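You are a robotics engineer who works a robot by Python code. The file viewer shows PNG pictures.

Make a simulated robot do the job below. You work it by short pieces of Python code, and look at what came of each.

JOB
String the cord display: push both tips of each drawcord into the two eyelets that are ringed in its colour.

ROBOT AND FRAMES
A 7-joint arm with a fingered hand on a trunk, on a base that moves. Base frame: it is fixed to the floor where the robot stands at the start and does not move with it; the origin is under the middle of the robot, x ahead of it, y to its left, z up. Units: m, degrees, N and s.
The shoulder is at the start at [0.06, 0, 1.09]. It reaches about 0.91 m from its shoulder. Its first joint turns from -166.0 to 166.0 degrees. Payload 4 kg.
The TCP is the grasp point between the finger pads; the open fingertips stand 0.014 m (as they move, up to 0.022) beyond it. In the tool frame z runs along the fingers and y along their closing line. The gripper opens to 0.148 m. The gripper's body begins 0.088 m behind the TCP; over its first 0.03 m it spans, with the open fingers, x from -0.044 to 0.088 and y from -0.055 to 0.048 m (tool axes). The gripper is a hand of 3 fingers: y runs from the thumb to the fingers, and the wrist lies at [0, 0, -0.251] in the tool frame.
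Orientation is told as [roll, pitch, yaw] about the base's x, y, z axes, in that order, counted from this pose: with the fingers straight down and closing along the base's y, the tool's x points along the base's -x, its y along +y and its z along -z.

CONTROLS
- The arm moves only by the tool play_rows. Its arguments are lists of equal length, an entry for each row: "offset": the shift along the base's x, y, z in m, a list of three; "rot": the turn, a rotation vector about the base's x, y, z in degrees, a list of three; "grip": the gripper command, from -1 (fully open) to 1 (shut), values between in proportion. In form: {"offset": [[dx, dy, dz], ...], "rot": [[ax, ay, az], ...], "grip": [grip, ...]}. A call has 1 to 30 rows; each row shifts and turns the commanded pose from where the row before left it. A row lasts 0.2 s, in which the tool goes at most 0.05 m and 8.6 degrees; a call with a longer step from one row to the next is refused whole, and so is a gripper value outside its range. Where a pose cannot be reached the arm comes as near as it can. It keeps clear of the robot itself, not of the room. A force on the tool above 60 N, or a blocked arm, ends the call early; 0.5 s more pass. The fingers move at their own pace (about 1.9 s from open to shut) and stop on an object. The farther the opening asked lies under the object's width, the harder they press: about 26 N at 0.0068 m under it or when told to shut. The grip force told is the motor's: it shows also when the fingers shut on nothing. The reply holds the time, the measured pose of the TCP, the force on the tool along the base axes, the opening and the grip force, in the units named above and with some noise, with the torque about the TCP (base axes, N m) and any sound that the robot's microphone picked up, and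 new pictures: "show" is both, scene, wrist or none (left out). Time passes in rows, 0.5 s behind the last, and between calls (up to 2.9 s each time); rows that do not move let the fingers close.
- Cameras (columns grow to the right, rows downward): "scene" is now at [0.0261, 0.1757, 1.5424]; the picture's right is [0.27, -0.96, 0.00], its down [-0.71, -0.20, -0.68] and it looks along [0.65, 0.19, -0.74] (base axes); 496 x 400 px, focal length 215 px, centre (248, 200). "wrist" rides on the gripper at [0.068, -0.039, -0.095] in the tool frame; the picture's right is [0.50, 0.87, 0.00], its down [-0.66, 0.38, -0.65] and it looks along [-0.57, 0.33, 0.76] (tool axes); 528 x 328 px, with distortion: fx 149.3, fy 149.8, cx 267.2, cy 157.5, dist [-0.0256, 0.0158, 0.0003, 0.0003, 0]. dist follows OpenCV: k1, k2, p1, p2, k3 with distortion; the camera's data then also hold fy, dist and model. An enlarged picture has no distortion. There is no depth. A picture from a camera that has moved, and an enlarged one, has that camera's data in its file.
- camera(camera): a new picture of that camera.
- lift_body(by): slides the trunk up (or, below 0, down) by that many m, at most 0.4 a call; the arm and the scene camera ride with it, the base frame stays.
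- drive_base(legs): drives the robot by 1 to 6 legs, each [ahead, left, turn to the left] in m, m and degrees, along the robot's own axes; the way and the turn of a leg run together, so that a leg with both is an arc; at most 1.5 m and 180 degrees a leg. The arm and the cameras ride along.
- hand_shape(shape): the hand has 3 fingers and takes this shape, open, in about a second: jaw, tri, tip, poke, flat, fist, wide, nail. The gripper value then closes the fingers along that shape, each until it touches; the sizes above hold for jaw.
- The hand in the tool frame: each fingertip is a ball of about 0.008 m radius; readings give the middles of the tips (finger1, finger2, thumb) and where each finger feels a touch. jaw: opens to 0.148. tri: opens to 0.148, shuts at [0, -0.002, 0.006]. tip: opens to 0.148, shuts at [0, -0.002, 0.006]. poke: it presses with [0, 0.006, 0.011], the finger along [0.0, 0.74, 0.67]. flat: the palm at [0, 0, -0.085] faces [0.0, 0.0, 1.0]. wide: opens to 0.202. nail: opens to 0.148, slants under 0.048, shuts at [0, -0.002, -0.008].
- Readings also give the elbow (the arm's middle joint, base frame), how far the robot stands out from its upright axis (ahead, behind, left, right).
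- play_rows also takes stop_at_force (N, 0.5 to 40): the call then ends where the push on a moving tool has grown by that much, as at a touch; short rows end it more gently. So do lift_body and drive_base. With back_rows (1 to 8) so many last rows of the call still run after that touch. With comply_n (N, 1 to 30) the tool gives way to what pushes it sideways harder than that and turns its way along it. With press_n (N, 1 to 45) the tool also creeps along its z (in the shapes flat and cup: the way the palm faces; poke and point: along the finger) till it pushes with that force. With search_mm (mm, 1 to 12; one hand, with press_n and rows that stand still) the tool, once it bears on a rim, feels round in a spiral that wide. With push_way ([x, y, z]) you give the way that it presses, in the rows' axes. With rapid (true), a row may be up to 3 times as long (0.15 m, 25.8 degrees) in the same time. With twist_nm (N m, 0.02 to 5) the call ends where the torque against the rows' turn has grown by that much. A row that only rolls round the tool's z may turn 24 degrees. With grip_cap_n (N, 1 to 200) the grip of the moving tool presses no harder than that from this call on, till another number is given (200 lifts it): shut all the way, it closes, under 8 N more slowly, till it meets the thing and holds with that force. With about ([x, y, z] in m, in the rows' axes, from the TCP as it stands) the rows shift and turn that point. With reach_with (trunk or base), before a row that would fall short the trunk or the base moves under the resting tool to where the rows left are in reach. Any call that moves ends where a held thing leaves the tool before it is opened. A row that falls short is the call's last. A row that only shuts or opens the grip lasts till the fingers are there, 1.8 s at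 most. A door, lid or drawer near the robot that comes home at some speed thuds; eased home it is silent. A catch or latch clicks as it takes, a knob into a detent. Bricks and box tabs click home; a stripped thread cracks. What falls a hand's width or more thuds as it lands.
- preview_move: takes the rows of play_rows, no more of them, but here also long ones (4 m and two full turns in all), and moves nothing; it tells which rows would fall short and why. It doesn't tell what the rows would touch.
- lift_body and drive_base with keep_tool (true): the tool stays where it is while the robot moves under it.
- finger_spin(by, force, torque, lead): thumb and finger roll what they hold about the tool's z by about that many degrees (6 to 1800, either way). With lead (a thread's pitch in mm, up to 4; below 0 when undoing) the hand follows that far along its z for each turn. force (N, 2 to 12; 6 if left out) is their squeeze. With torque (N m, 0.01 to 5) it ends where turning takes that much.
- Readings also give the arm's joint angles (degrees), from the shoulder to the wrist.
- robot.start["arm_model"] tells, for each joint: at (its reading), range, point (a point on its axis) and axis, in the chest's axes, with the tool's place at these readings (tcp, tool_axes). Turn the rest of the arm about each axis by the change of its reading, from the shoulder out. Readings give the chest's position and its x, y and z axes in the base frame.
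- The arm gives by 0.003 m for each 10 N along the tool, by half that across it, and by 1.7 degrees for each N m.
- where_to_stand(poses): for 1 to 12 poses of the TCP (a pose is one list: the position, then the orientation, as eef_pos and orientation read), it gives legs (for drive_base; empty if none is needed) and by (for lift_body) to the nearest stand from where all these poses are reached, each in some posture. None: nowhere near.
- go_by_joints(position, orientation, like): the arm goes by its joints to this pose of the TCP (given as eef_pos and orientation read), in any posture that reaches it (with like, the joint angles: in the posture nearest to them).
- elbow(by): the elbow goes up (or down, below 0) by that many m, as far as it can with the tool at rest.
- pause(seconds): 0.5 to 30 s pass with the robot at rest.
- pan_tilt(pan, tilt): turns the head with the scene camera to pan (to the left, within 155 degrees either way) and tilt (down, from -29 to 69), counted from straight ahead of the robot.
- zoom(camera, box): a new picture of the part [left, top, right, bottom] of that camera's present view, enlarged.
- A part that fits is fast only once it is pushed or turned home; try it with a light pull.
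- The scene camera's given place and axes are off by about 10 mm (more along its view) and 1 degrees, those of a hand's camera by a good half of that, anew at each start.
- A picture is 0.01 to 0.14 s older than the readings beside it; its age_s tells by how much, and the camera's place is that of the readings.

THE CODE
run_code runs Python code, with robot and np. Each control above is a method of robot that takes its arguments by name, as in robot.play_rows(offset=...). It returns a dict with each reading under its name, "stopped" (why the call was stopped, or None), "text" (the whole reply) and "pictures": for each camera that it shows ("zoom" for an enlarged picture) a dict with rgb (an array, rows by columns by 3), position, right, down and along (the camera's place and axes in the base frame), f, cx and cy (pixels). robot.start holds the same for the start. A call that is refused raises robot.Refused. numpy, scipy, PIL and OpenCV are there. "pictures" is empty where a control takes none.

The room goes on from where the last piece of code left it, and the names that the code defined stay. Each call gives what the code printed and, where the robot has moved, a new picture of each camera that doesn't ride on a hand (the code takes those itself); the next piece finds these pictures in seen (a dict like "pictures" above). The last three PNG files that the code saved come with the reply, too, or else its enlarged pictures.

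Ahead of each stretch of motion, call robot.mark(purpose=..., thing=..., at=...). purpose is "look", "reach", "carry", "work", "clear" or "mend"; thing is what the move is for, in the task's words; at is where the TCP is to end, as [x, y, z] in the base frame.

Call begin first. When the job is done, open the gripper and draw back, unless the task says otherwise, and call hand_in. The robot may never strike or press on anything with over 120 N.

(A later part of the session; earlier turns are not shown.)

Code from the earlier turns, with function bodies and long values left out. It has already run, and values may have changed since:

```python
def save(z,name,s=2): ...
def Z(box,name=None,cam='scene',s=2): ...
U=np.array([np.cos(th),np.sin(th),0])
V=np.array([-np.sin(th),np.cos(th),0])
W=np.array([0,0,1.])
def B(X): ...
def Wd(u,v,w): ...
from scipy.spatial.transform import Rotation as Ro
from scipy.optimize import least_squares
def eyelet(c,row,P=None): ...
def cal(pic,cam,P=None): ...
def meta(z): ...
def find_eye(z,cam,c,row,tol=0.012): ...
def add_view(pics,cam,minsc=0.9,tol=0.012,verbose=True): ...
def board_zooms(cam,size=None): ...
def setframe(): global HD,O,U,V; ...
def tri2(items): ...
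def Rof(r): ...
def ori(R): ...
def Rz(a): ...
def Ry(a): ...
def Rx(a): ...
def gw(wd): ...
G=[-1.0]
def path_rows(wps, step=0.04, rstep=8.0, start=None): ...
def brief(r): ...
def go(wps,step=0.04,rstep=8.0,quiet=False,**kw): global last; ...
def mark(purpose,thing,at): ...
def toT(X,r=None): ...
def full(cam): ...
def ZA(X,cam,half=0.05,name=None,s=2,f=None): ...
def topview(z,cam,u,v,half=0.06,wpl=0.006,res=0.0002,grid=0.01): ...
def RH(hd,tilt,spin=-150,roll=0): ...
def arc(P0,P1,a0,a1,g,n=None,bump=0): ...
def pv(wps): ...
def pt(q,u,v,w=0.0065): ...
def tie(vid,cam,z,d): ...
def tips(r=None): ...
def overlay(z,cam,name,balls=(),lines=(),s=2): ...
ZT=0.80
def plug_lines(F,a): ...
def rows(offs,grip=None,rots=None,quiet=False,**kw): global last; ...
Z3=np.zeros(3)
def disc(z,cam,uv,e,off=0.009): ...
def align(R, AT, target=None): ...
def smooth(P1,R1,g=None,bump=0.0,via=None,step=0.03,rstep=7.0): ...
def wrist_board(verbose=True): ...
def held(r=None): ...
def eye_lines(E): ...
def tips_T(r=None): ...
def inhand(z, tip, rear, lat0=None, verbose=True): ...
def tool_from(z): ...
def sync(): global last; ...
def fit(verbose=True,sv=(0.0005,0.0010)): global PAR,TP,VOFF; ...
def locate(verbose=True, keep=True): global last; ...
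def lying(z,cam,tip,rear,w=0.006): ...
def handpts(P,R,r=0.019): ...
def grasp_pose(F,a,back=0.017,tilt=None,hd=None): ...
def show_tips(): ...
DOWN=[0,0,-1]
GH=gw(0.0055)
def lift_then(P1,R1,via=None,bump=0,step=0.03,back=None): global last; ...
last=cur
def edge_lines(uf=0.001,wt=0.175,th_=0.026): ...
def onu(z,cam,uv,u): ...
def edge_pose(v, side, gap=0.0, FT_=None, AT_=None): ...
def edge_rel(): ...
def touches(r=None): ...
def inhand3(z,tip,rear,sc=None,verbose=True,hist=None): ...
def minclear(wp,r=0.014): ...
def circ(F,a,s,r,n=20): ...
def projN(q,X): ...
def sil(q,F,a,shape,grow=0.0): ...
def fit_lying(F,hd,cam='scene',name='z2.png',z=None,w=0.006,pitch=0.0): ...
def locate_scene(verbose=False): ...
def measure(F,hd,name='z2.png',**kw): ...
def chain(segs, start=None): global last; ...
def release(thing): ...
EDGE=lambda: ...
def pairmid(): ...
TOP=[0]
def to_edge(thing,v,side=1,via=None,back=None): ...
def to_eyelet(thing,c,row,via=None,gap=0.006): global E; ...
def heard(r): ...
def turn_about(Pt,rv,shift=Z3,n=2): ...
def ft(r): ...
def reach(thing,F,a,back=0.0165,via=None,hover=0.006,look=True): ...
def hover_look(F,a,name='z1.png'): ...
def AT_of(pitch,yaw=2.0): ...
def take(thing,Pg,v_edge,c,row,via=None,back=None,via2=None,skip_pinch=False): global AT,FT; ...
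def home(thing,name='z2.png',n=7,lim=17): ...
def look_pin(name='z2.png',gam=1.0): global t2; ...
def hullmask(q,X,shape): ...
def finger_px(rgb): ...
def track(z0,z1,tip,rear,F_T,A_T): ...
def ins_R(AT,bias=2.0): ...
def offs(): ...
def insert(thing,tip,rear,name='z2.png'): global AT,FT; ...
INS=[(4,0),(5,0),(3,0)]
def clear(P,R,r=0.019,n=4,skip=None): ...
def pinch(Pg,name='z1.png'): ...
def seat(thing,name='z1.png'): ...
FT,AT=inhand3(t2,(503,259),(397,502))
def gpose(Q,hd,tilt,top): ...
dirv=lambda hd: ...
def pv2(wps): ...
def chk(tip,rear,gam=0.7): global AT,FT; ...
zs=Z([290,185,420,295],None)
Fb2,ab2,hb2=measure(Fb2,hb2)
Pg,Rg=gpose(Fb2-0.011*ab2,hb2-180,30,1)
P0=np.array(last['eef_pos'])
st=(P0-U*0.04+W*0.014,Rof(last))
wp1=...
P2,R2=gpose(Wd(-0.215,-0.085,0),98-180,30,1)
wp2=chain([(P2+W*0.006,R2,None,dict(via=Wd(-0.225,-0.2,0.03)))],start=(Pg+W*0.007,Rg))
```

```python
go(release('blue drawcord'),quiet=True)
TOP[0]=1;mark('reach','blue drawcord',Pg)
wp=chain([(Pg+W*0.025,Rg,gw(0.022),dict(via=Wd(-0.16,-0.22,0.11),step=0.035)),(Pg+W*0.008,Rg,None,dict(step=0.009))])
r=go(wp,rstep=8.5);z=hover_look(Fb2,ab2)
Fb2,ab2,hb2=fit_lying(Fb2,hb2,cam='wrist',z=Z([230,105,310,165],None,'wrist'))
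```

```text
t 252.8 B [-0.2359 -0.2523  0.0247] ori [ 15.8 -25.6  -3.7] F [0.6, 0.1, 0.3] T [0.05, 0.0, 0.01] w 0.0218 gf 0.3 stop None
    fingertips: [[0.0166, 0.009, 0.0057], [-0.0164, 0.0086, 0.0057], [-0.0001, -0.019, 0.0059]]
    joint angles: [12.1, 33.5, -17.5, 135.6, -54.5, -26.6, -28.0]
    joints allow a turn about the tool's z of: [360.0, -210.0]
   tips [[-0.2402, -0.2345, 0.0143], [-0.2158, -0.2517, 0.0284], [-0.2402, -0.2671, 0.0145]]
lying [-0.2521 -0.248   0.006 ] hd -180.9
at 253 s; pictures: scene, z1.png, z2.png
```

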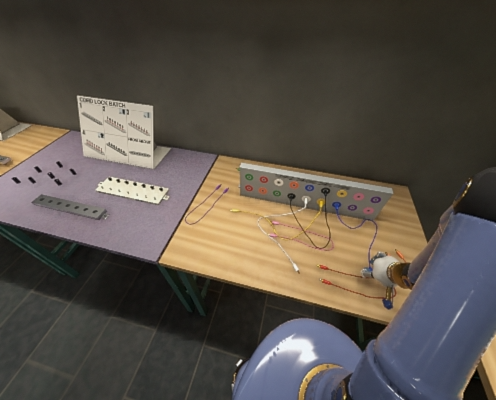

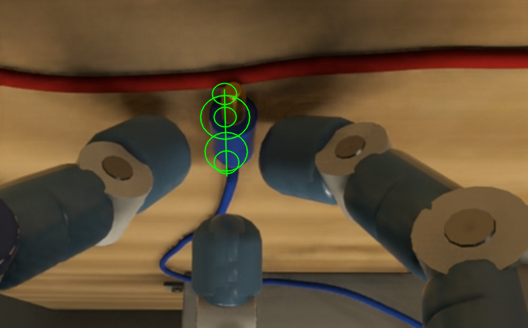

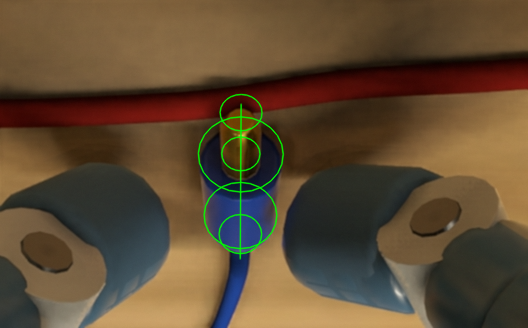

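```python
Fb2=Wd(-0.249,-0.2485,0.006)
Pg,Rg=gpose(Fb2-0.011*ab2,hb2-180,30,1)
ok=pinch(Pg);print(ok)
if ok:
    P2,R2=gpose(Wd(-0.212,-0.085,0),98-180,30,1);mark('carry','blue drawcord',P2)
    P0=np.array(last['eef_pos'])
    wp=chain([(P0+W*0.007,None,None,{}),(P2+W*0.006,R2,None,dict(via=Wd(-0.23,-0.2,0.03))),(P2+W*0.001,R2,None,{})])
    print(pv2(wp))
    r=go(wp,rstep=8.5,grip_cap_n=2.5)
    z=Z([230,100,310,160],None,'wrist');save(z,'z2.png',1)
    zs=Z([270,185,420,305],None);save(zs,'z3.png',2)
```

```text
pinch dist 0.0228 h 0.0102 [True, True] top touch True gf 6.0 Fz 3.4
True
every row is in reach
t 259.0 B [-0.214  -0.0878  0.0187] ori [ 15.9 -25.6 -84.7] F [0.0, 0.2, 2.6] T [-0.02, 0.0, -0.02] w 0.0118 gf 2.3 stop None
    fingertips: [[0.0117, 0.0086, 0.0051], [-0.0082, 0.0051, 0.0038], [0.0003, -0.0112, 0.0054]]
    touch: [[0.0092, 0.0013, 0.0073], -, [0.0034, -0.0082, 0.007]]
    joint angles: [-62.4, 60.5, -56.0, 112.9, 31.0, 35.1, 15.9]
    joints allow a turn about the tool's z of: [180.0, -260.0]
at 259 s; pictures: scene, z1.png, z2.png, z3.png
```

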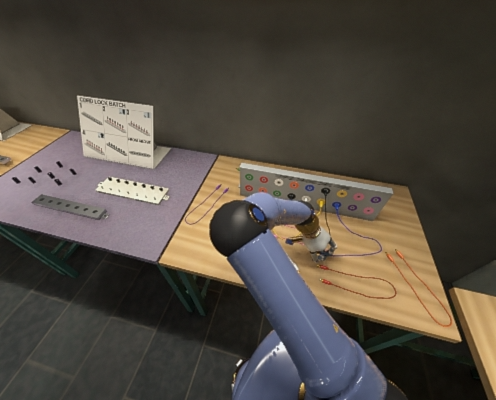

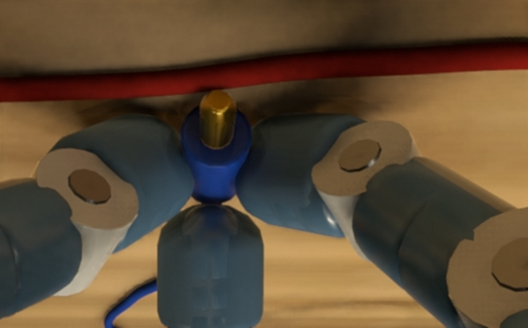

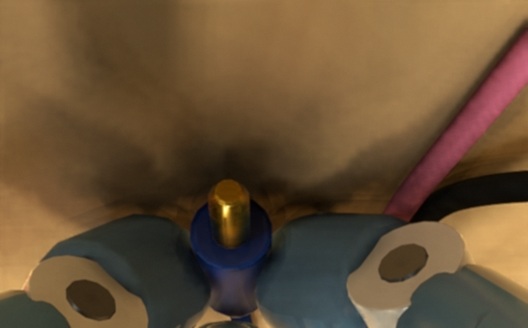

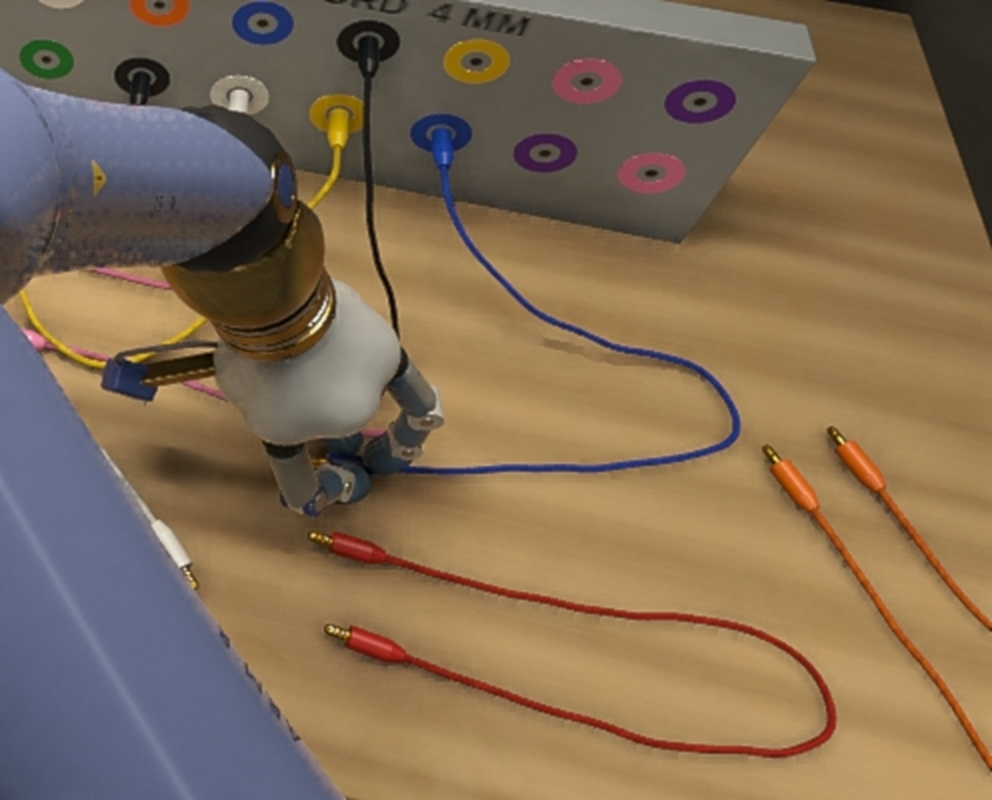

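```python
AM=robot.start['arm_model'];RNG=np.array(AM['range'])
def FK(qd,st=None,pts=False):
    st=last if st is None else st
    Rc=np.array(st['chest axes']).T;pc=np.array(st['chest position']);Rm=np.eye(3);t=np.zeros(3);J=[]
    for i in range(7):
        p_=np.array(AM['point'][i]);ax=np.array(AM['axis'][i]);ax/=np.linalg.norm(ax);J.append(pc+Rc@(Rm@p_+t))
        Ri_=Ro.from_rotvec(ax*np.radians(qd[i]-AM['at'][i])).as_matrix();t=Rm@(p_-Ri_@p_)+t;Rm=Rm@Ri_
    P_=pc+Rc@(Rm@np.array(AM['tcp'])+t);R_=Rc@Rm@np.array(AM['tool_axes']).T
    return (P_,R_,J) if pts else (P_,R_)
def IK(P,R,like,st=None,wq=0.0003):
    like=np.clip(np.array(like,float),RNG[:,0]+1,RNG[:,1]-1)
    def res(q):
        P_,R_=FK(q,st);return np.r_[(P_-P)/0.001,Ro.from_matrix(R_@R.T).as_rotvec()/0.004,(q-like)*0.01]
    s=least_squares(res,like,bounds=(RNG[:,0],RNG[:,1]));return s.x,np.linalg.norm(s.fun[:6])
P_,R_=FK(last['joint angles']);print(P_,last['eef_pos'],ori(R_),last['orientation'])
sync();Qm=pairmid();Fb2=Qm+0.011*dirv(106);Fb2[2]=ZT+0.006;ab2=dirv(108)
Pg,Rg=grasp_pose(Fb2,ab2,0.014)
P0=np.array(last['eef_pos'])
for h0,h1 in[(0.06,0.06),(0.08,0.06)]:
    q0,e0=IK(P0+W*h0,Rof(last),last['joint angles']);q1,e1=IK(Pg+W*h1,Rg,[10,60,-20,80,-110,-90,95]);print(q0.round(),e0,q1.round(),e1)
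    for t in np.linspace(0,1,9):
        P_,R_=FK(q0+(q1-q0)*t);print(round(t,2),B(P_).round(3),round(min(B(x[0])[2]-x[1] for x in handpts(P_,R_).values()),3),clear(P_,R_,n=1))
Pe,Re=edge_pose(0.04,1,0.007);Ri=ins_R(AT_of(73));E_=eyelet(4,1);Pi=E_-U*0.02-Ri@FT
wp=chain([(P0+W*0.018,None,None,{}),(Pg+W*0.01,Rg,None,dict(via=(P0+Pg)/2+W*0.05)),(Pe,Re,None,dict(via=Wd(-0.13,0,0.22))),(Pi,Ri,None,dict(via=Wd(-0.11,0.01,0.17)))]);print(pv2(wp))
```

```text
[0.57912484 0.3018652  0.81812175] [0.5791, 0.303, 0.8187] [ 16.01111102 -25.51500686 -84.61739587] [15.9, -25.6, -84.7]
[-66.  55. -63. 113.  27.  41.  15.] 0.00030928270286235667 [   6.   57.  -21.   87. -127.  -93.   80.] 0.0006232799447871802
0.0 [-0.214 -0.09   0.078] 0.058 {'f1pip': 0.167}
0.12 [-0.135 -0.147  0.092] 0.069 {'f1pip': 0.1}
0.25 [-0.059 -0.166  0.097] 0.072 {'f1dip-60': 0.022}
0.38 [-0.002 -0.153  0.087] 0.061 {'f1dip': -0.012}
0.5 [ 0.022 -0.12   0.066] 0.039 {'f2pip': -0.013}
0.62 [ 0.006 -0.083  0.046] 0.019 {'f2pip': -0.013}
0.75 [-0.046 -0.059  0.038] 0.01 {'f2dip-50': -0.0}
0.88 [-0.124 -0.06   0.048] 0.022 {'f2pip': 0.068}
1.0 [-0.211 -0.09   0.079] 0.057 {'wrist': 0.096}
[-68.  53. -65. 113.  25.  43.  15.] 0.0004132317521677654 [   6.   57.  -21.   87. -127.  -93.   80.] 0.0006232799447871802
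0.0 [-0.214 -0.09   0.098] 0.078 {'f1pip': 0.167}
0.12 [-0.134 -0.15   0.112] 0.09 {'f1pip': 0.099}
0.25 [-0.057 -0.17   0.117] 0.092 {'f1dip': 0.031}
0.38 [ 0.001 -0.158  0.104] 0.079 {'f1dip': -0.012}
0.5 [ 0.025 -0.125  0.08 ] 0.053 {'f2pip': -0.013}
0.62 [ 0.009 -0.088  0.055] 0.027 {'f2pip': -0.013}
0.75 [-0.044 -0.063  0.042] 0.014 {'f2dip-50': 0.002}
0.88 [-0.123 -0.062  0.049] 0.023 {'f2pip': 0.067}
1.0 [-0.211 -0.09   0.079] 0.057 {'wrist': 0.096}
every row is in reach
at 259 s; pictures: scene
```

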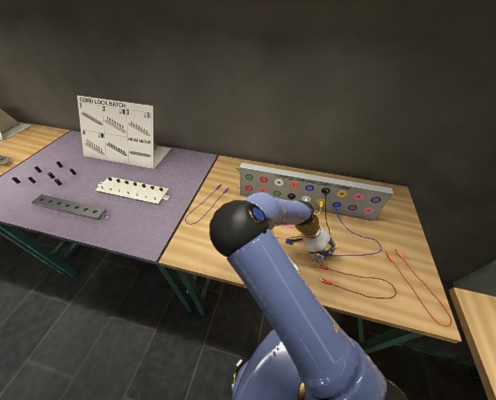

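```python
def simpath(wp,q=None):
    q=np.array(last['joint angles']) if q is None else q;out=[];P,R=FK(q)
    for w_ in wp:
        P2=P if w_[0] is None else w_[0];R2=R if w_[1] is None else w_[1];rv=Ro.from_matrix(R2@R.T).as_rotvec()
        for t in(0.25,0.5,0.75,1):
            Pt_,Rt_=P+(P2-P)*t,Ro.from_rotvec(rv*t).as_matrix()@R
            for it in range(2):
                Pc,Rc=FK(q);e=np.r_[Pt_-Pc,0.25*Ro.from_matrix(Rt_@Rc.T).as_rotvec()];J=[]
                for i in range(7):
                    dq=np.zeros(7);dq[i]=0.01;Pd,Rd=FK(q+dq);J.append(np.r_[Pd-Pc,0.25*Ro.from_matrix(Rd@Rc.T).as_rotvec()]/np.radians(0.01))
                J=np.array(J).T;q=q+np.degrees(J.T@np.linalg.solve(J@J.T+1e-5*np.eye(6),e))
        P,R=P2,R2;out.append(q.round())
    return np.array(out)
_,_,J=FK(last['joint angles'],pts=True);fa=J[5]-J[4];fa/=np.linalg.norm(fa);print('forearm hd,tilt',np.degrees(np.arctan2(fa@V,fa@U)),np.degrees(np.arccos(-fa[2])))
def Rdir(hd,tilt,f1): return RH(hd,tilt,spin=-150+(f1-hd))
for mids in([(-25,35,45),(10,48,60),(55,56,80)],[(-30,40,45),(5,52,60),(55,56,80)],[(-10,35,45),(25,48,65),(65,56,85)]):
    segs=[(P0+W*0.018,None,None,{})]+[(P0+W*0.04,Rdir(*m_),None,{}) for m_ in mids]+[(Pg+W*0.022,Rg,None,{})]
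    wp=chain(segs);qs=simpath(wp);print(len(wp),qs[::2],qs[-1],pv2(wp),min(min(B(x[0])[2]-x[1] for x in handpts(w_[0],w_[1]).values()) for w_ in wp))
```

```text
forearm hd,tilt -35.247825455081696 50.21049231892307
23 [[ -63.   59.  -58.  113.   30.   37.   16.]
 [ -64.   49.  -55.  125.   34.   18.    9.]
 [ -54.   36.  -43.  135.   34.   -3.    3.]
 [ -31.   29.  -22.  143.   16.  -24.    9.]
 [ -14.   30.  -14.  148.   -9.  -43.   17.]
 [  -2.   33.  -13.  147.  -33.  -52.   23.]
 [   8.   36.  -12.  141.  -58.  -54.   33.]
 [  14.   40.  -12.  133.  -79.  -60.   43.]
 [  15.   44.  -13.  123.  -95.  -65.   54.]
 [  13.   48.  -15.  111. -109.  -70.   65.]
 [  11.   54.  -16.   99. -120.  -78.   74.]
 [   9.   61.  -16.   85. -129.  -88.   80.]] [   9.   61.  -16.   85. -129.  -88.   80.] would fall short: row 9, 10 (row 9: joint 4 at its end (1 is at the shoulder); short by 0.001 m and 5.0 degrees; another posture of the arm reaches the last pose; with reach_with the robot looks for a place from which the rows are 0.015760756544289108
23 [[ -63.   59.  -58.  113.   30.   37.   16.]
 [ -66.   51.  -56.  125.   33.   18.   11.]
 [ -62.   42.  -48.  135.   34.   -4.    8.]
 [ -46.   34.  -33.  144.   19.  -28.   13.]
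 [ -30.   36.  -26.  150.   -3.  -50.   21.]
 [ -18.   38.  -26.  150.  -27.  -62.   25.]
 [  -7.   40.  -27.  143.  -54.  -64.   34.]
 [   0.   43.  -27.  134.  -74.  -70.   44.]
 [   2.   48.  -28.  123.  -90.  -75.   53.]
 [   2.   52.  -29.  111. -103.  -79.   63.]
 [   2.   57.  -29.   99. -113.  -86.   70.]
 [   1.   64.  -28.   85. -121.  -95.   75.]] [   1.   64.  -28.   85. -121.  -95.   75.] would fall short: row 9, 10 (row 9: joint 4 at its end (1 is at the shoulder); short by 0.001 m and 7.0 degrees; another posture of the arm reaches the last pose; with reach_with the robot looks for a place from which the rows are 0.015760756544289108
23 [[ -63.   59.  -58.  113.   30.   37.   16.]
 [ -61.   47.  -53.  124.   34.   18.    7.]
 [ -45.   33.  -36.  134.   35.   -3.   -1.]
 [ -17.   26.  -10.  142.   15.  -22.    7.]
 [   0.   27.   -1.  146.  -10.  -32.   15.]
 [  12.   31.    2.  146.  -32.  -41.   19.]
 [  23.   34.    4.  141.  -57.  -44.   28.]
 [  29.   38.    5.  132.  -85.  -47.   45.]
 [  30.   44.    3.  121. -105.  -56.   58.]
 [  26.   48.    0.  110. -119.  -63.   71.]
 [  22.   53.   -2.   98. -129.  -72.   79.]
 [  18.   59.   -3.   85. -138.  -82.   85.]] [  18.   59.   -3.   85. -138.  -82.   85.] every row is in reach 0.015760756544289108
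at 259 s; pictures: scene
```

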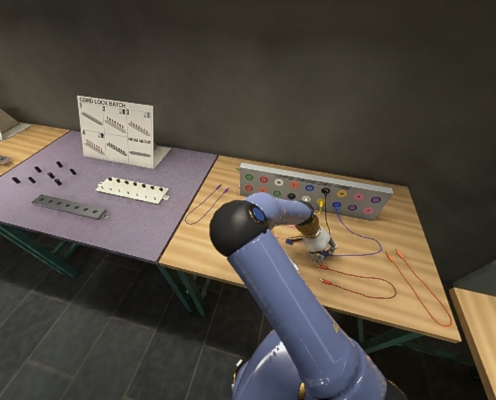

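```python
mids=[(-10,34,45),(25,46,65),(65,55,85)]
wp=chain([(P0+W*0.018,None,None,{})]+[(P0+W*0.04,Rdir(*m_),None,{}) for m_ in mids]+[(Pg+W*0.024,Rg,None,{})]);print(pv2(wp),simpath(wp)[-1])
mark('reach','blue drawcord',Pg)
rows([Z3,Z3],gw(0.022),quiet=True);TOP[0]=0
r=go(wp,rstep=8.5)
zs=ZA(Fb2,'scene',0.06);save(zs,'z2.png',2)
z=hover_look(Fb2,ab2)
```

```text
every row is in reach [  21.   59.    1.   86. -140.  -81.   87.]
t 265.6 B [-0.2107 -0.0911  0.0451] ori [36.1 46.2  4.4] F [0.3, 0.5, -0.5] T [-0.04, 0.01, 0.01] w 0.0222 gf 0.0 stop None
    fingertips: [[0.0151, 0.0098, 0.0062], [-0.0157, 0.0095, 0.0063], [0.0, -0.0192, 0.0064]]
    joint angles: [22.9, 59.3, 3.9, 85.4, -142.9, -80.0, 89.1]
    joints allow a turn about the tool's z of: [90.0, -270.0]
   tips [[-0.2149, -0.0764, 0.0545], [-0.1959, -0.0859, 0.0321], [-0.2269, -0.0964, 0.0316]]
at 266 s; pictures: scene, z2.png, z1.png
```

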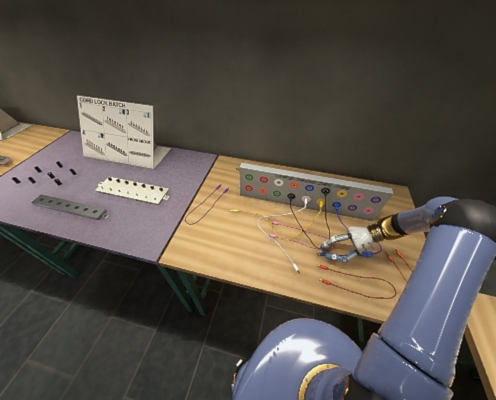

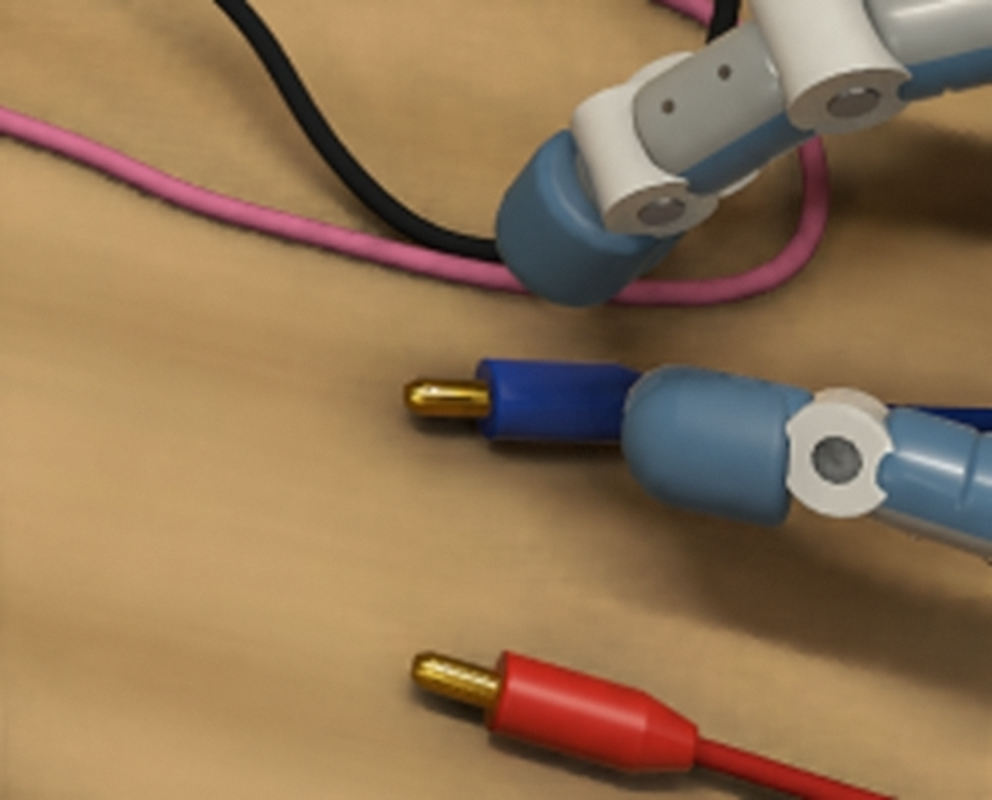

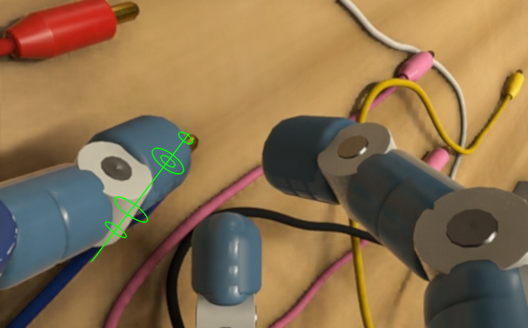

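```python
Fb2,ab2,hb2=lying(zs,'scene',(420,398),(690,403))
overlay(zs,'scene','z2.png',lines=plug_lines(Fb2,ab2))
Pg,Rg=grasp_pose(Fb2,ab2,0.0145);lf=np.cross(W,ab2);Pg=Pg+lf*0.004
wp=chain([(Pg-lf*0.002+W*0.012,Rg,gw(0.0205),{}),(Pg-lf*0.002+W*0.004,Rg,None,dict(step=0.008)),(Pg+W*0.003,Rg,None,{})]);print(pv2(wp))
```

```text
F [-0.2149 -0.075   0.006 ] hd 103.4 len 0.0411
every row is in reach
at 266 s; pictures: scene, z2.png
```

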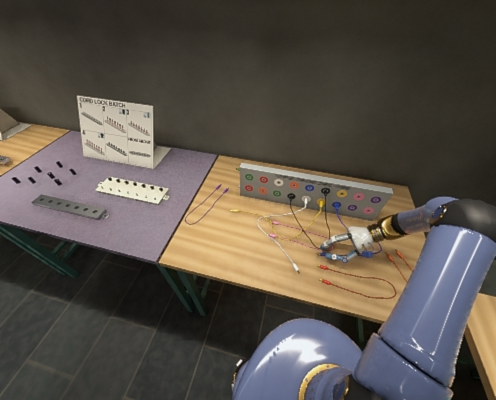

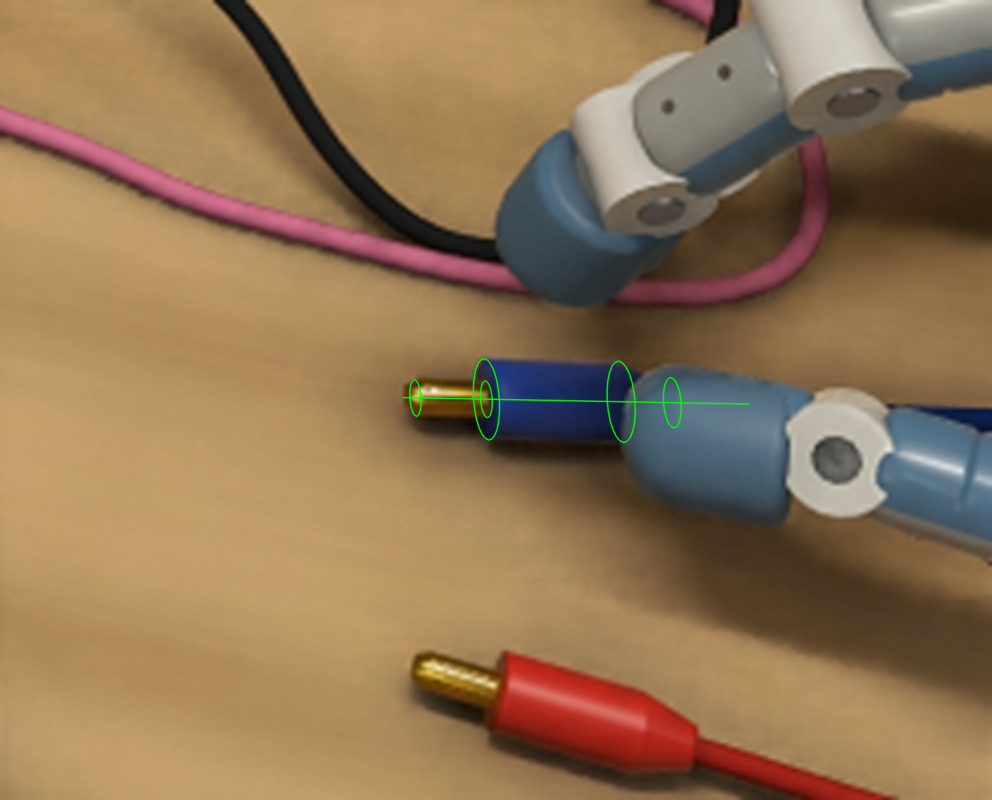

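```python
mark('reach','blue drawcord',Pg)
r=go(wp,quiet=True)
print(pinch(Pg));show_tips()
zs=ZA(Fb2,'scene',0.05);save(zs,'z2.png',2)
for ve in(0.02,0.035,0.05):
    Pe,Re=edge_pose(ve,1,-0.008);print(ve,clear(Pe,Re,0.016,n=8))
```

```text
pinch dist 0.0199 h 0.0103 [True, True] top touch False gf 5.8 Fz 4.3
False
   tips [[-0.2175, -0.0865, 0.0202], [-0.2064, -0.0872, 0.0116], [-0.2252, -0.0927, 0.0076]]
0.02 {'f2tip': -0.001, 'thtip': 0.0, 'f2dip': 0.009, 'f1tip': 0.01, 'thdip': 0.01, 'palm': 0.02, 'f2pip': 0.025, 'thpip-51': 0.025}
0.035 {'f2tip': -0.001, 'thtip': 0.0, 'f2dip': 0.009, 'f1tip': 0.01, 'thdip': 0.01, 'palm': 0.02, 'f2pip': 0.025, 'thpip': 0.026}
0.05 {'f2tip': -0.001, 'thtip': 0.0, 'f2dip': 0.009, 'f1tip': 0.01, 'thdip': 0.01, 'palm': 0.02, 'f2pip': 0.025, 'thpip': 0.026}
at 270 s; pictures: scene, z1.png, z2.png
```

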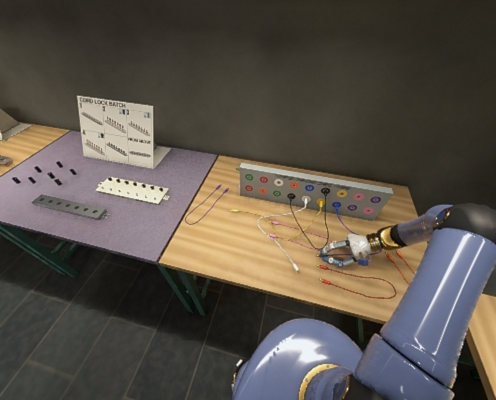

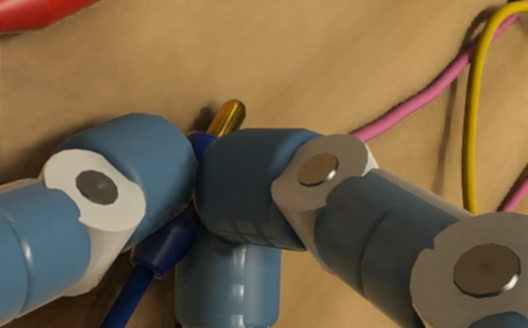

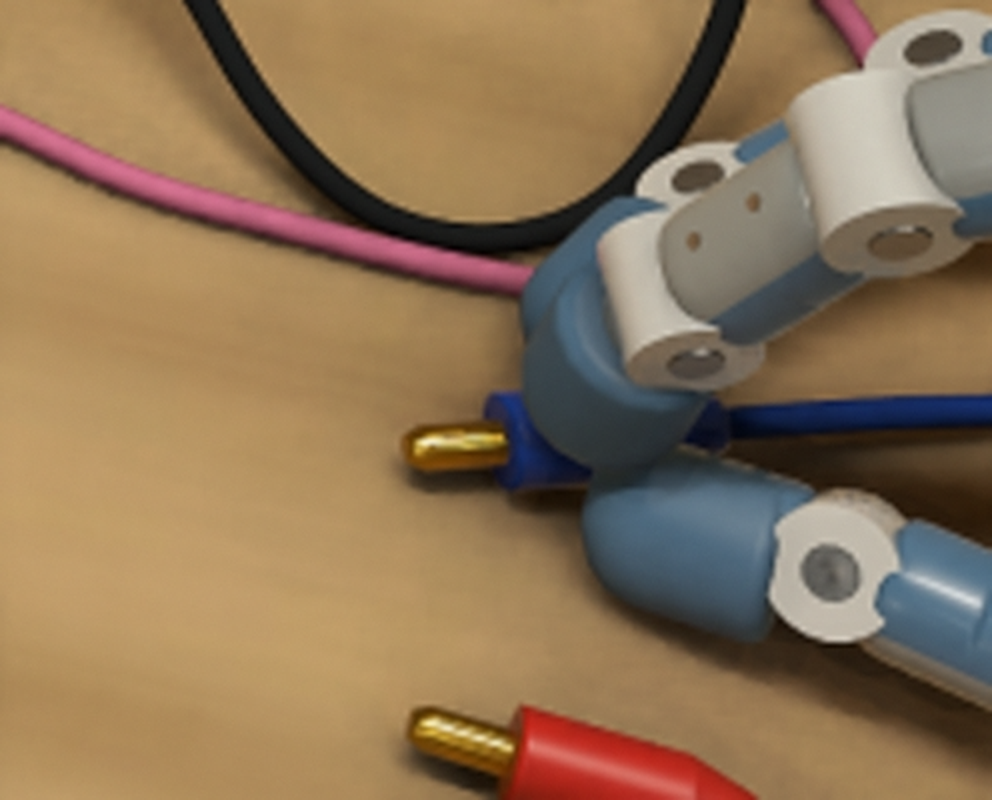

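```python
d=ab2*0.033+lf*0.008;mark('mend','blue drawcord',Pg+d)
P0=np.array(last['eef_pos'])
r=go([(P0+W*0.002+d*0.1,None,None),(P0+d+W*0.002,None,None,0.012),(P0+d+W*0.003,None,gw(0.019)),(None,None,None)],grip_cap_n=3)
zs=ZA(Fb2+d,'scene',0.05);save(zs,'z2.png',2);z=hover_look(Fb2+d+lf*0.004,ab2)
```

```text
t 272.1 B [-0.2315 -0.0611  0.0207] ori [36.7 45.6  0. ] F [0.0, -0.2, 1.2] T [-0.01, -0.01, 0.0] w 0.0205 gf 0.1 stop None
    fingertips: [[0.0144, 0.0092, 0.0054], [-0.0148, 0.0089, 0.0045], [-0.0008, -0.0173, 0.0062]]
    joint angles: [22.8, 57.7, 4.5, 96.1, -137.0, -70.4, 84.6]
    joints allow a turn about the tool's z of: [100.0, -270.0]
   tips [[-0.2332, -0.0486, 0.0304], [-0.2157, -0.0599, 0.01], [-0.2448, -0.0658, 0.008]]
at 273 s; pictures: scene, z2.png, z1.png
```

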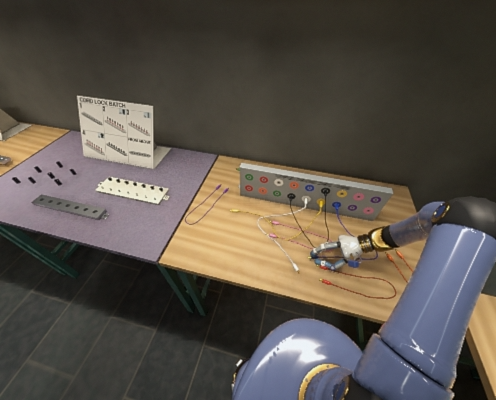

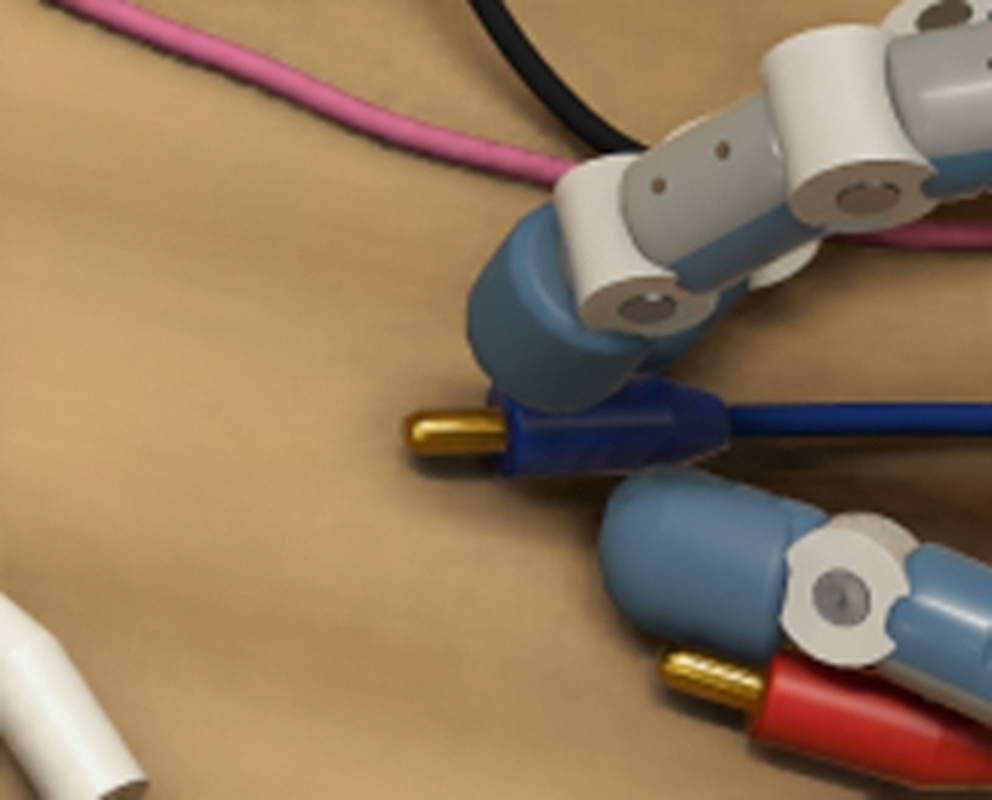

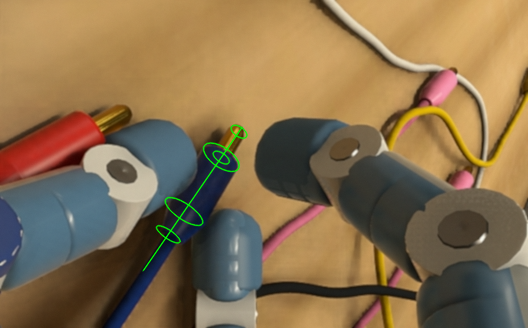

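```python
Fb2,ab2,hb2=lying(zs,'scene',(425,432),(731,421))
Pg,Rg=grasp_pose(Fb2,ab2,0.0145,hd=103.4);mark('reach','blue drawcord',Pg)
print(pinch(Pg));show_tips()
zs=ZA(Fb2,'scene',0.05);save(zs,'z2.png',2)
```

```text
F [-0.2348 -0.0457  0.006 ] hd 106.8 len 0.0388
pinch dist 0.0222 h 0.0102 [True, True] top touch False gf 6.2 Fz 3.0
True
   tips [[-0.2333, -0.0549, 0.0187], [-0.2206, -0.0536, 0.0097], [-0.2414, -0.0613, 0.0076]]
at 276 s; pictures: scene, z1.png, z2.png
```

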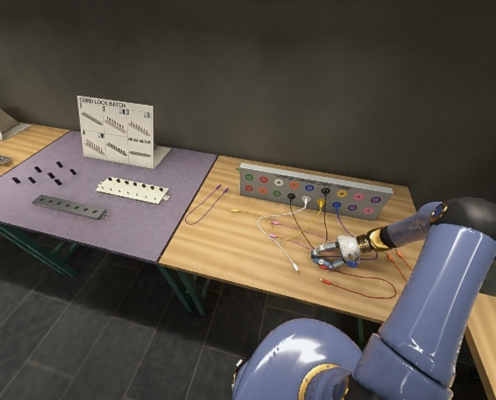

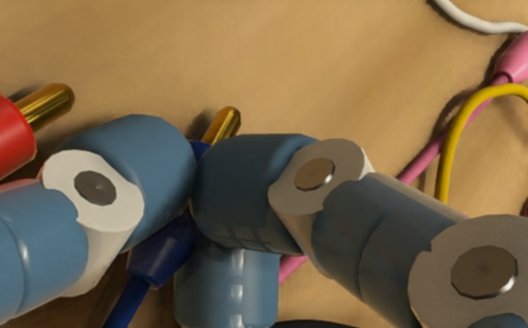

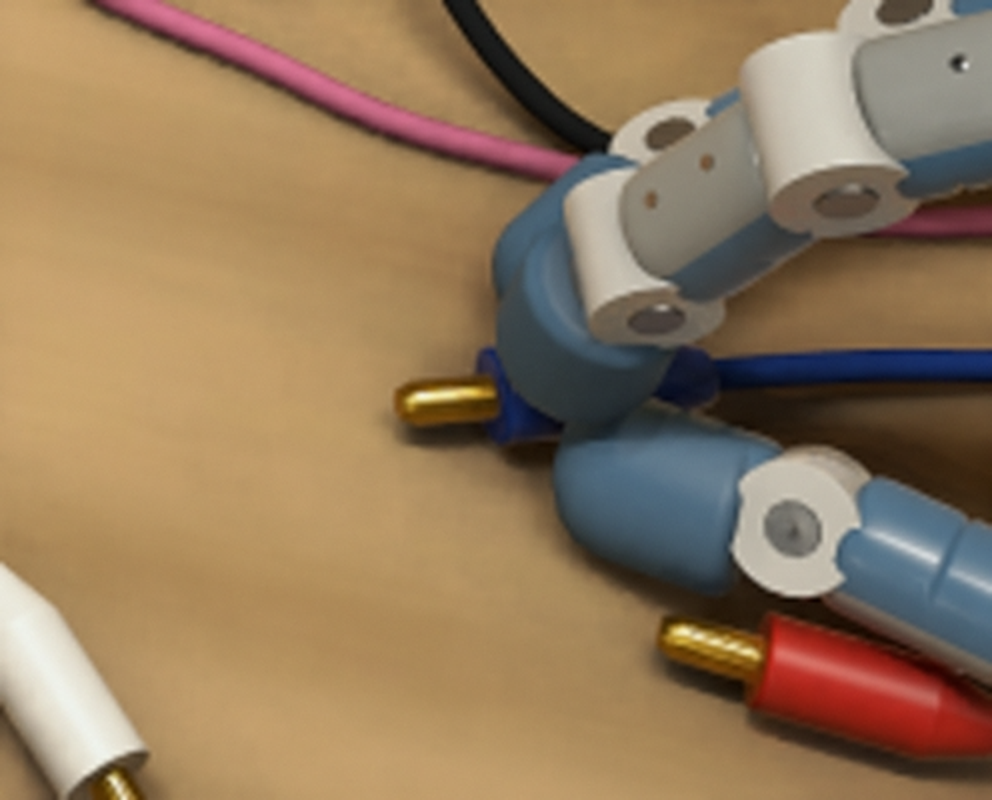

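```python
def pinch(Pg,name='z1.png',cap=4):
    sync();d=Pg+W*0.0005-np.array(last['eef_pos']);h=d*[1,1,0]
    if np.linalg.norm(h)>0.003:
        rows([h+W*min(0,d[2]+0.006),Z3],quiet=True);sync();d=Pg+W*0.0005-np.array(last['eef_pos'])
    rows([d],gw(0.019) if G[0]<gw(0.0219) else G[0],quiet=True)
    g=G[0]
    r=rows([Z3]*7,[g,g,g,GH,GH,GH,GH],press_n=3.5,push_way=DOWN,grip_cap_n=cap,quiet=True)
    for k in range(4):
        T=tips_T();tc=touches();ii=[i for i in range(3) if i!=TOP[0]];dist=np.linalg.norm(T[ii[0]]-T[ii[1]]);h=B(pairmid())[2]
        inner=[bool(tc[i] is not None and (tc[i]-T[i])@(T[j]-T[i])/dist>0.0025) for i,j in(ii,ii[::-1])]
        print('pinch dist',round(dist,4),'h',round(h,4),inner,'top touch',tc[TOP[0]] is not None,'gf',r['grip_force'],'Fz',r['wrist_force'][2],r['stopped'])
        if all(inner) or k==3: break
        r=rows([Z3]*2,press_n=2.5,push_way=DOWN,quiet=True)
    if name: z=Z([235,115,315,185],None,'wrist');save(z,name,1)
    sync()
    return all(inner) and h<0.0106 and dist>0.0218
sync();Qm=pairmid();Qn=Qm+lf*0.007;mark('mend','blue drawcord',Qn)
P1,R1=gpose(Qn,107,52,0);P0=np.array(last['eef_pos'])
r=go([(P0+lf*0.007+W*0.0015,None,None),(P1+W*0.003,R1,gw(0.019)),(None,None,None),(None,None,None)],grip_cap_n=3)
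zs=ZA(Fb2+lf*0.007,'scene',0.05);save(zs,'z2.png',2);z=hover_look(Fb2+lf*0.007,ab2)
```

```text
t 277.3 B [-0.2371 -0.0603  0.0243] ori [32.6 43.2  0.8] F [0.1, -0.1, 0.2] T [0.01, 0.0, 0.01] w 0.018 gf 0.0 stop None
    mean force: [0.21, 0.11, 0.24]
    fingertips: [[0.0117, 0.0074, 0.0049], [-0.0131, 0.0105, 0.006], [0.0, -0.0169, 0.0058]]
    joint angles: [19.8, 55.3, 3.2, 97.1, -139.5, -69.3, 85.3]
    joints allow a turn about the tool's z of: [100.0, -270.0]
   tips [[-0.238, -0.0471, 0.0304], [-0.2203, -0.0536, 0.0139], [-0.2489, -0.0639, 0.0122]]
at 277 s; pictures: scene, z2.png, z1.png
```

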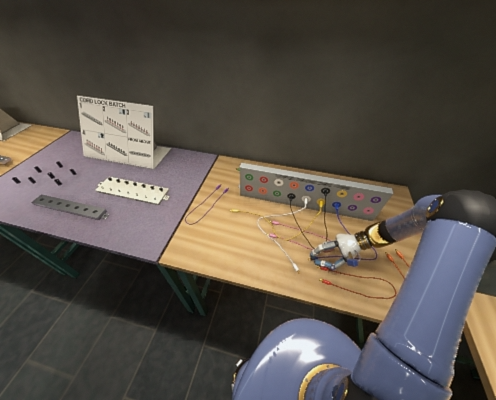

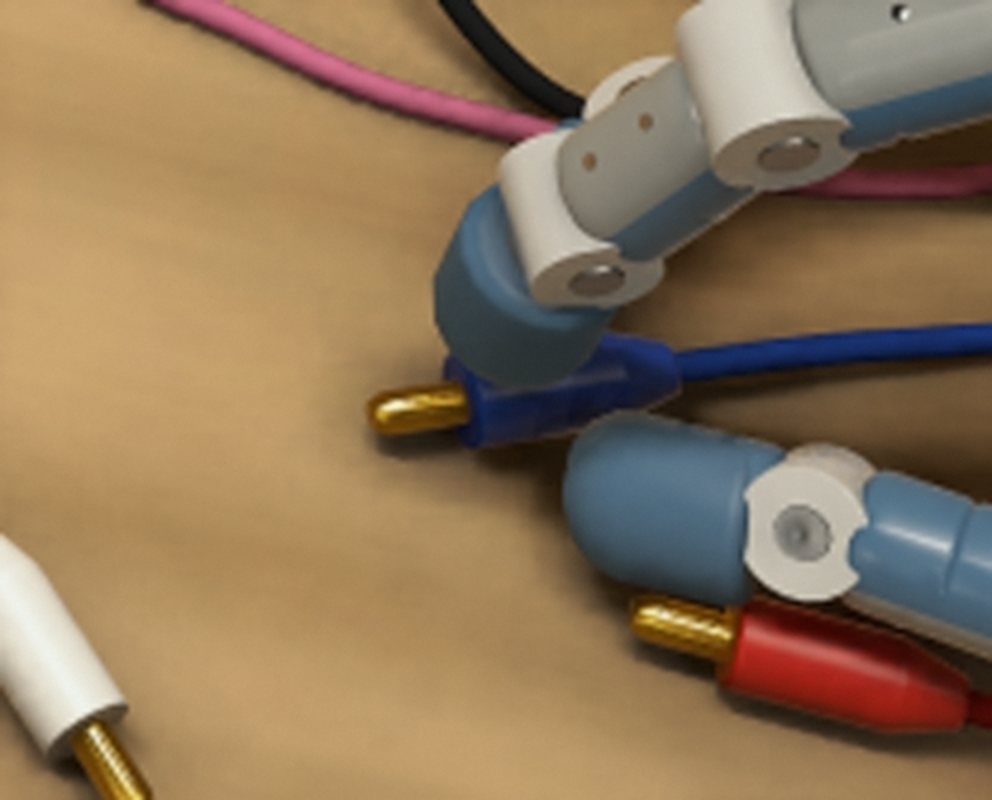

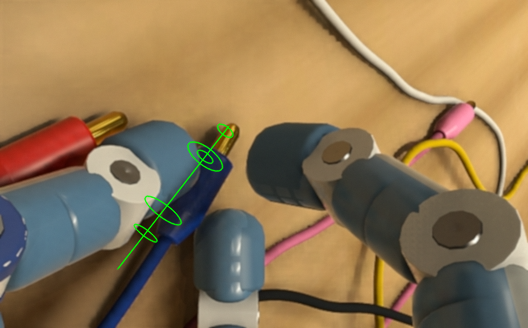

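```python
Fb2,ab2,hb2=lying(zs,'scene',(390,413),(682,368))
Pg,Rg=grasp_pose(Fb2,ab2,0.014,hd=107,tilt=52);Pg=Pg+lf*0.0015;mark('reach','blue drawcord',Pg)
print(pinch(Pg));show_tips()
zs=ZA(Fb2,'scene',0.05);save(zs,'z2.png',2)
```

```text
F [-0.2415 -0.0448  0.006 ] hd 113.7 len 0.0391
pinch dist 0.0217 h 0.0101 [True, True] top touch False gf 4.2 Fz 3.9 None
False
   tips [[-0.2422, -0.0487, 0.0198], [-0.2286, -0.0518, 0.0081], [-0.2493, -0.0585, 0.0078]]
at 281 s; pictures: scene, z1.png, z2.png
```

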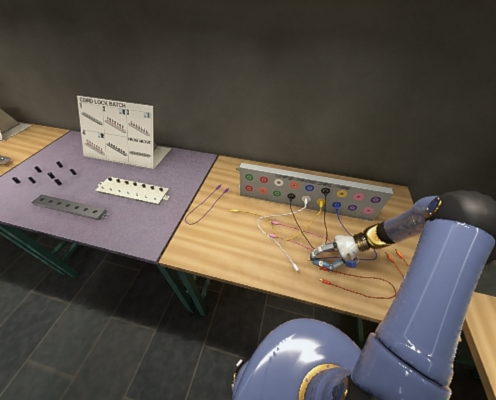

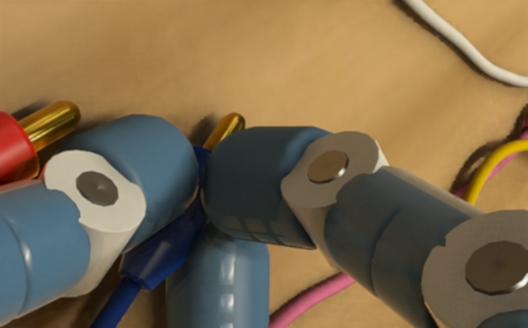

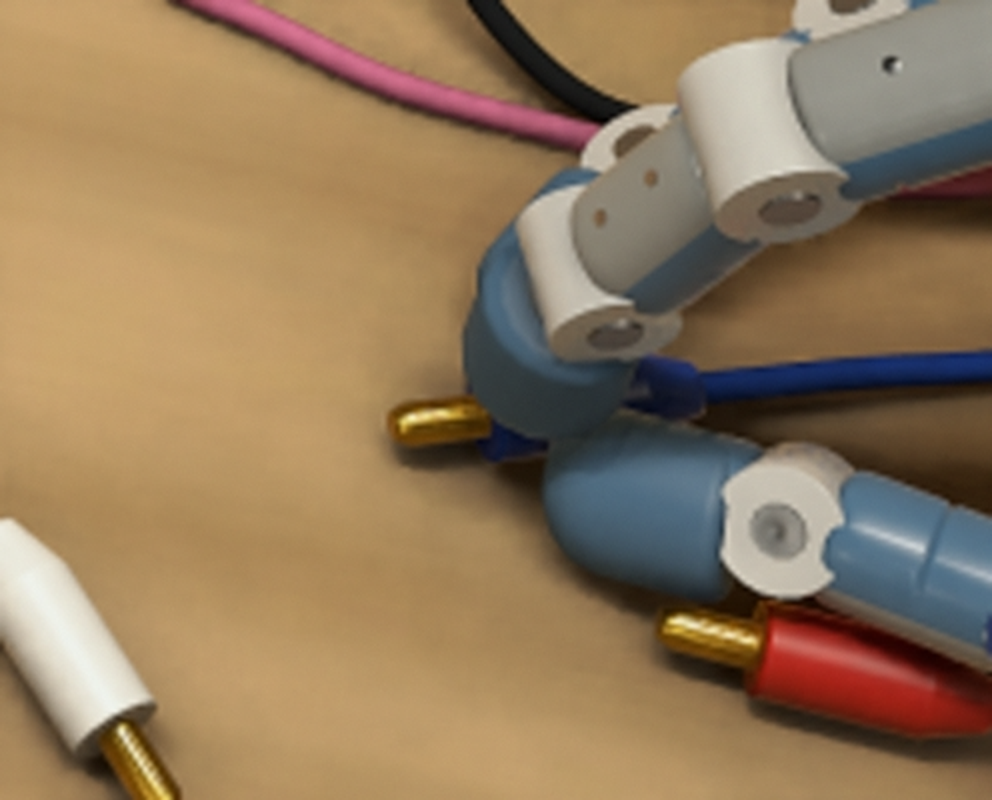

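```python
def pdist():
    T=tips_T();ii=[i for i in range(3) if i!=TOP[0]];return round(float(np.linalg.norm(T[ii[0]]-T[ii[1]])),4)
mark('carry','blue drawcord',edge_pose(0.03,1,0.007)[0])
r=rows([W*0.004,W*0.008],grip_cap_n=2.2,quiet=True);print(r['stopped'],pdist(),r['grip_force'],r['grip_width'],r['touch'])
save(Z([235,115,315,185],None,'wrist'),'z1.png',1)
```

```text
None 0.0231 2.0 0.0103 [None, [-0.0095, 0.0008, 0.0067], [-0.0045, -0.008, 0.0068]]
at 282 s; pictures: scene, z1.png
```

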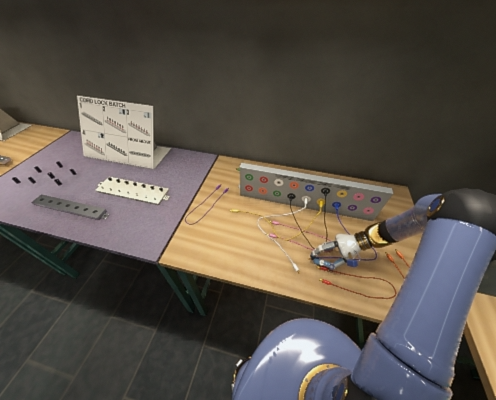

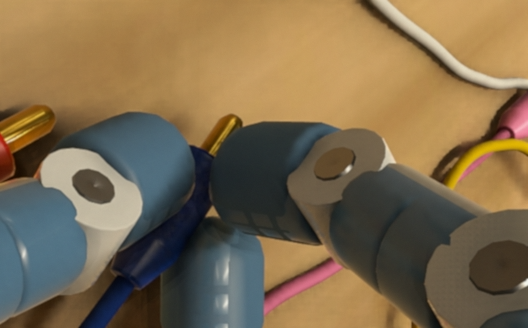

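```python
print(take('blue drawcord',Pg,0.03,4,1,via=Wd(-0.17,-0.01,0.23),skip_pinch=True,via2=Wd(-0.075,0.015,0.185)))
```

```text
at edge 284.9 [20.2, 48.4, 18.8, 87.8, -107.3, -52.1, 61.9] None 2.4
edge lat,up -0.0025 0.0137 dist 0.0234
touch lat,up 0.0002 0.0106 F 1.8
pressed lat,up 0.0009 0.0002 F [-2.7, -2.8, 4.0] None
seated [True, True, True] 6.1 None
at eyelet 291.7 [17.5, 54.7, 39.2, 123.5, 14.7, -73.5, 26.5] None 5.6
ok
at 292 s; pictures: scene, z1.png, z2.png
```

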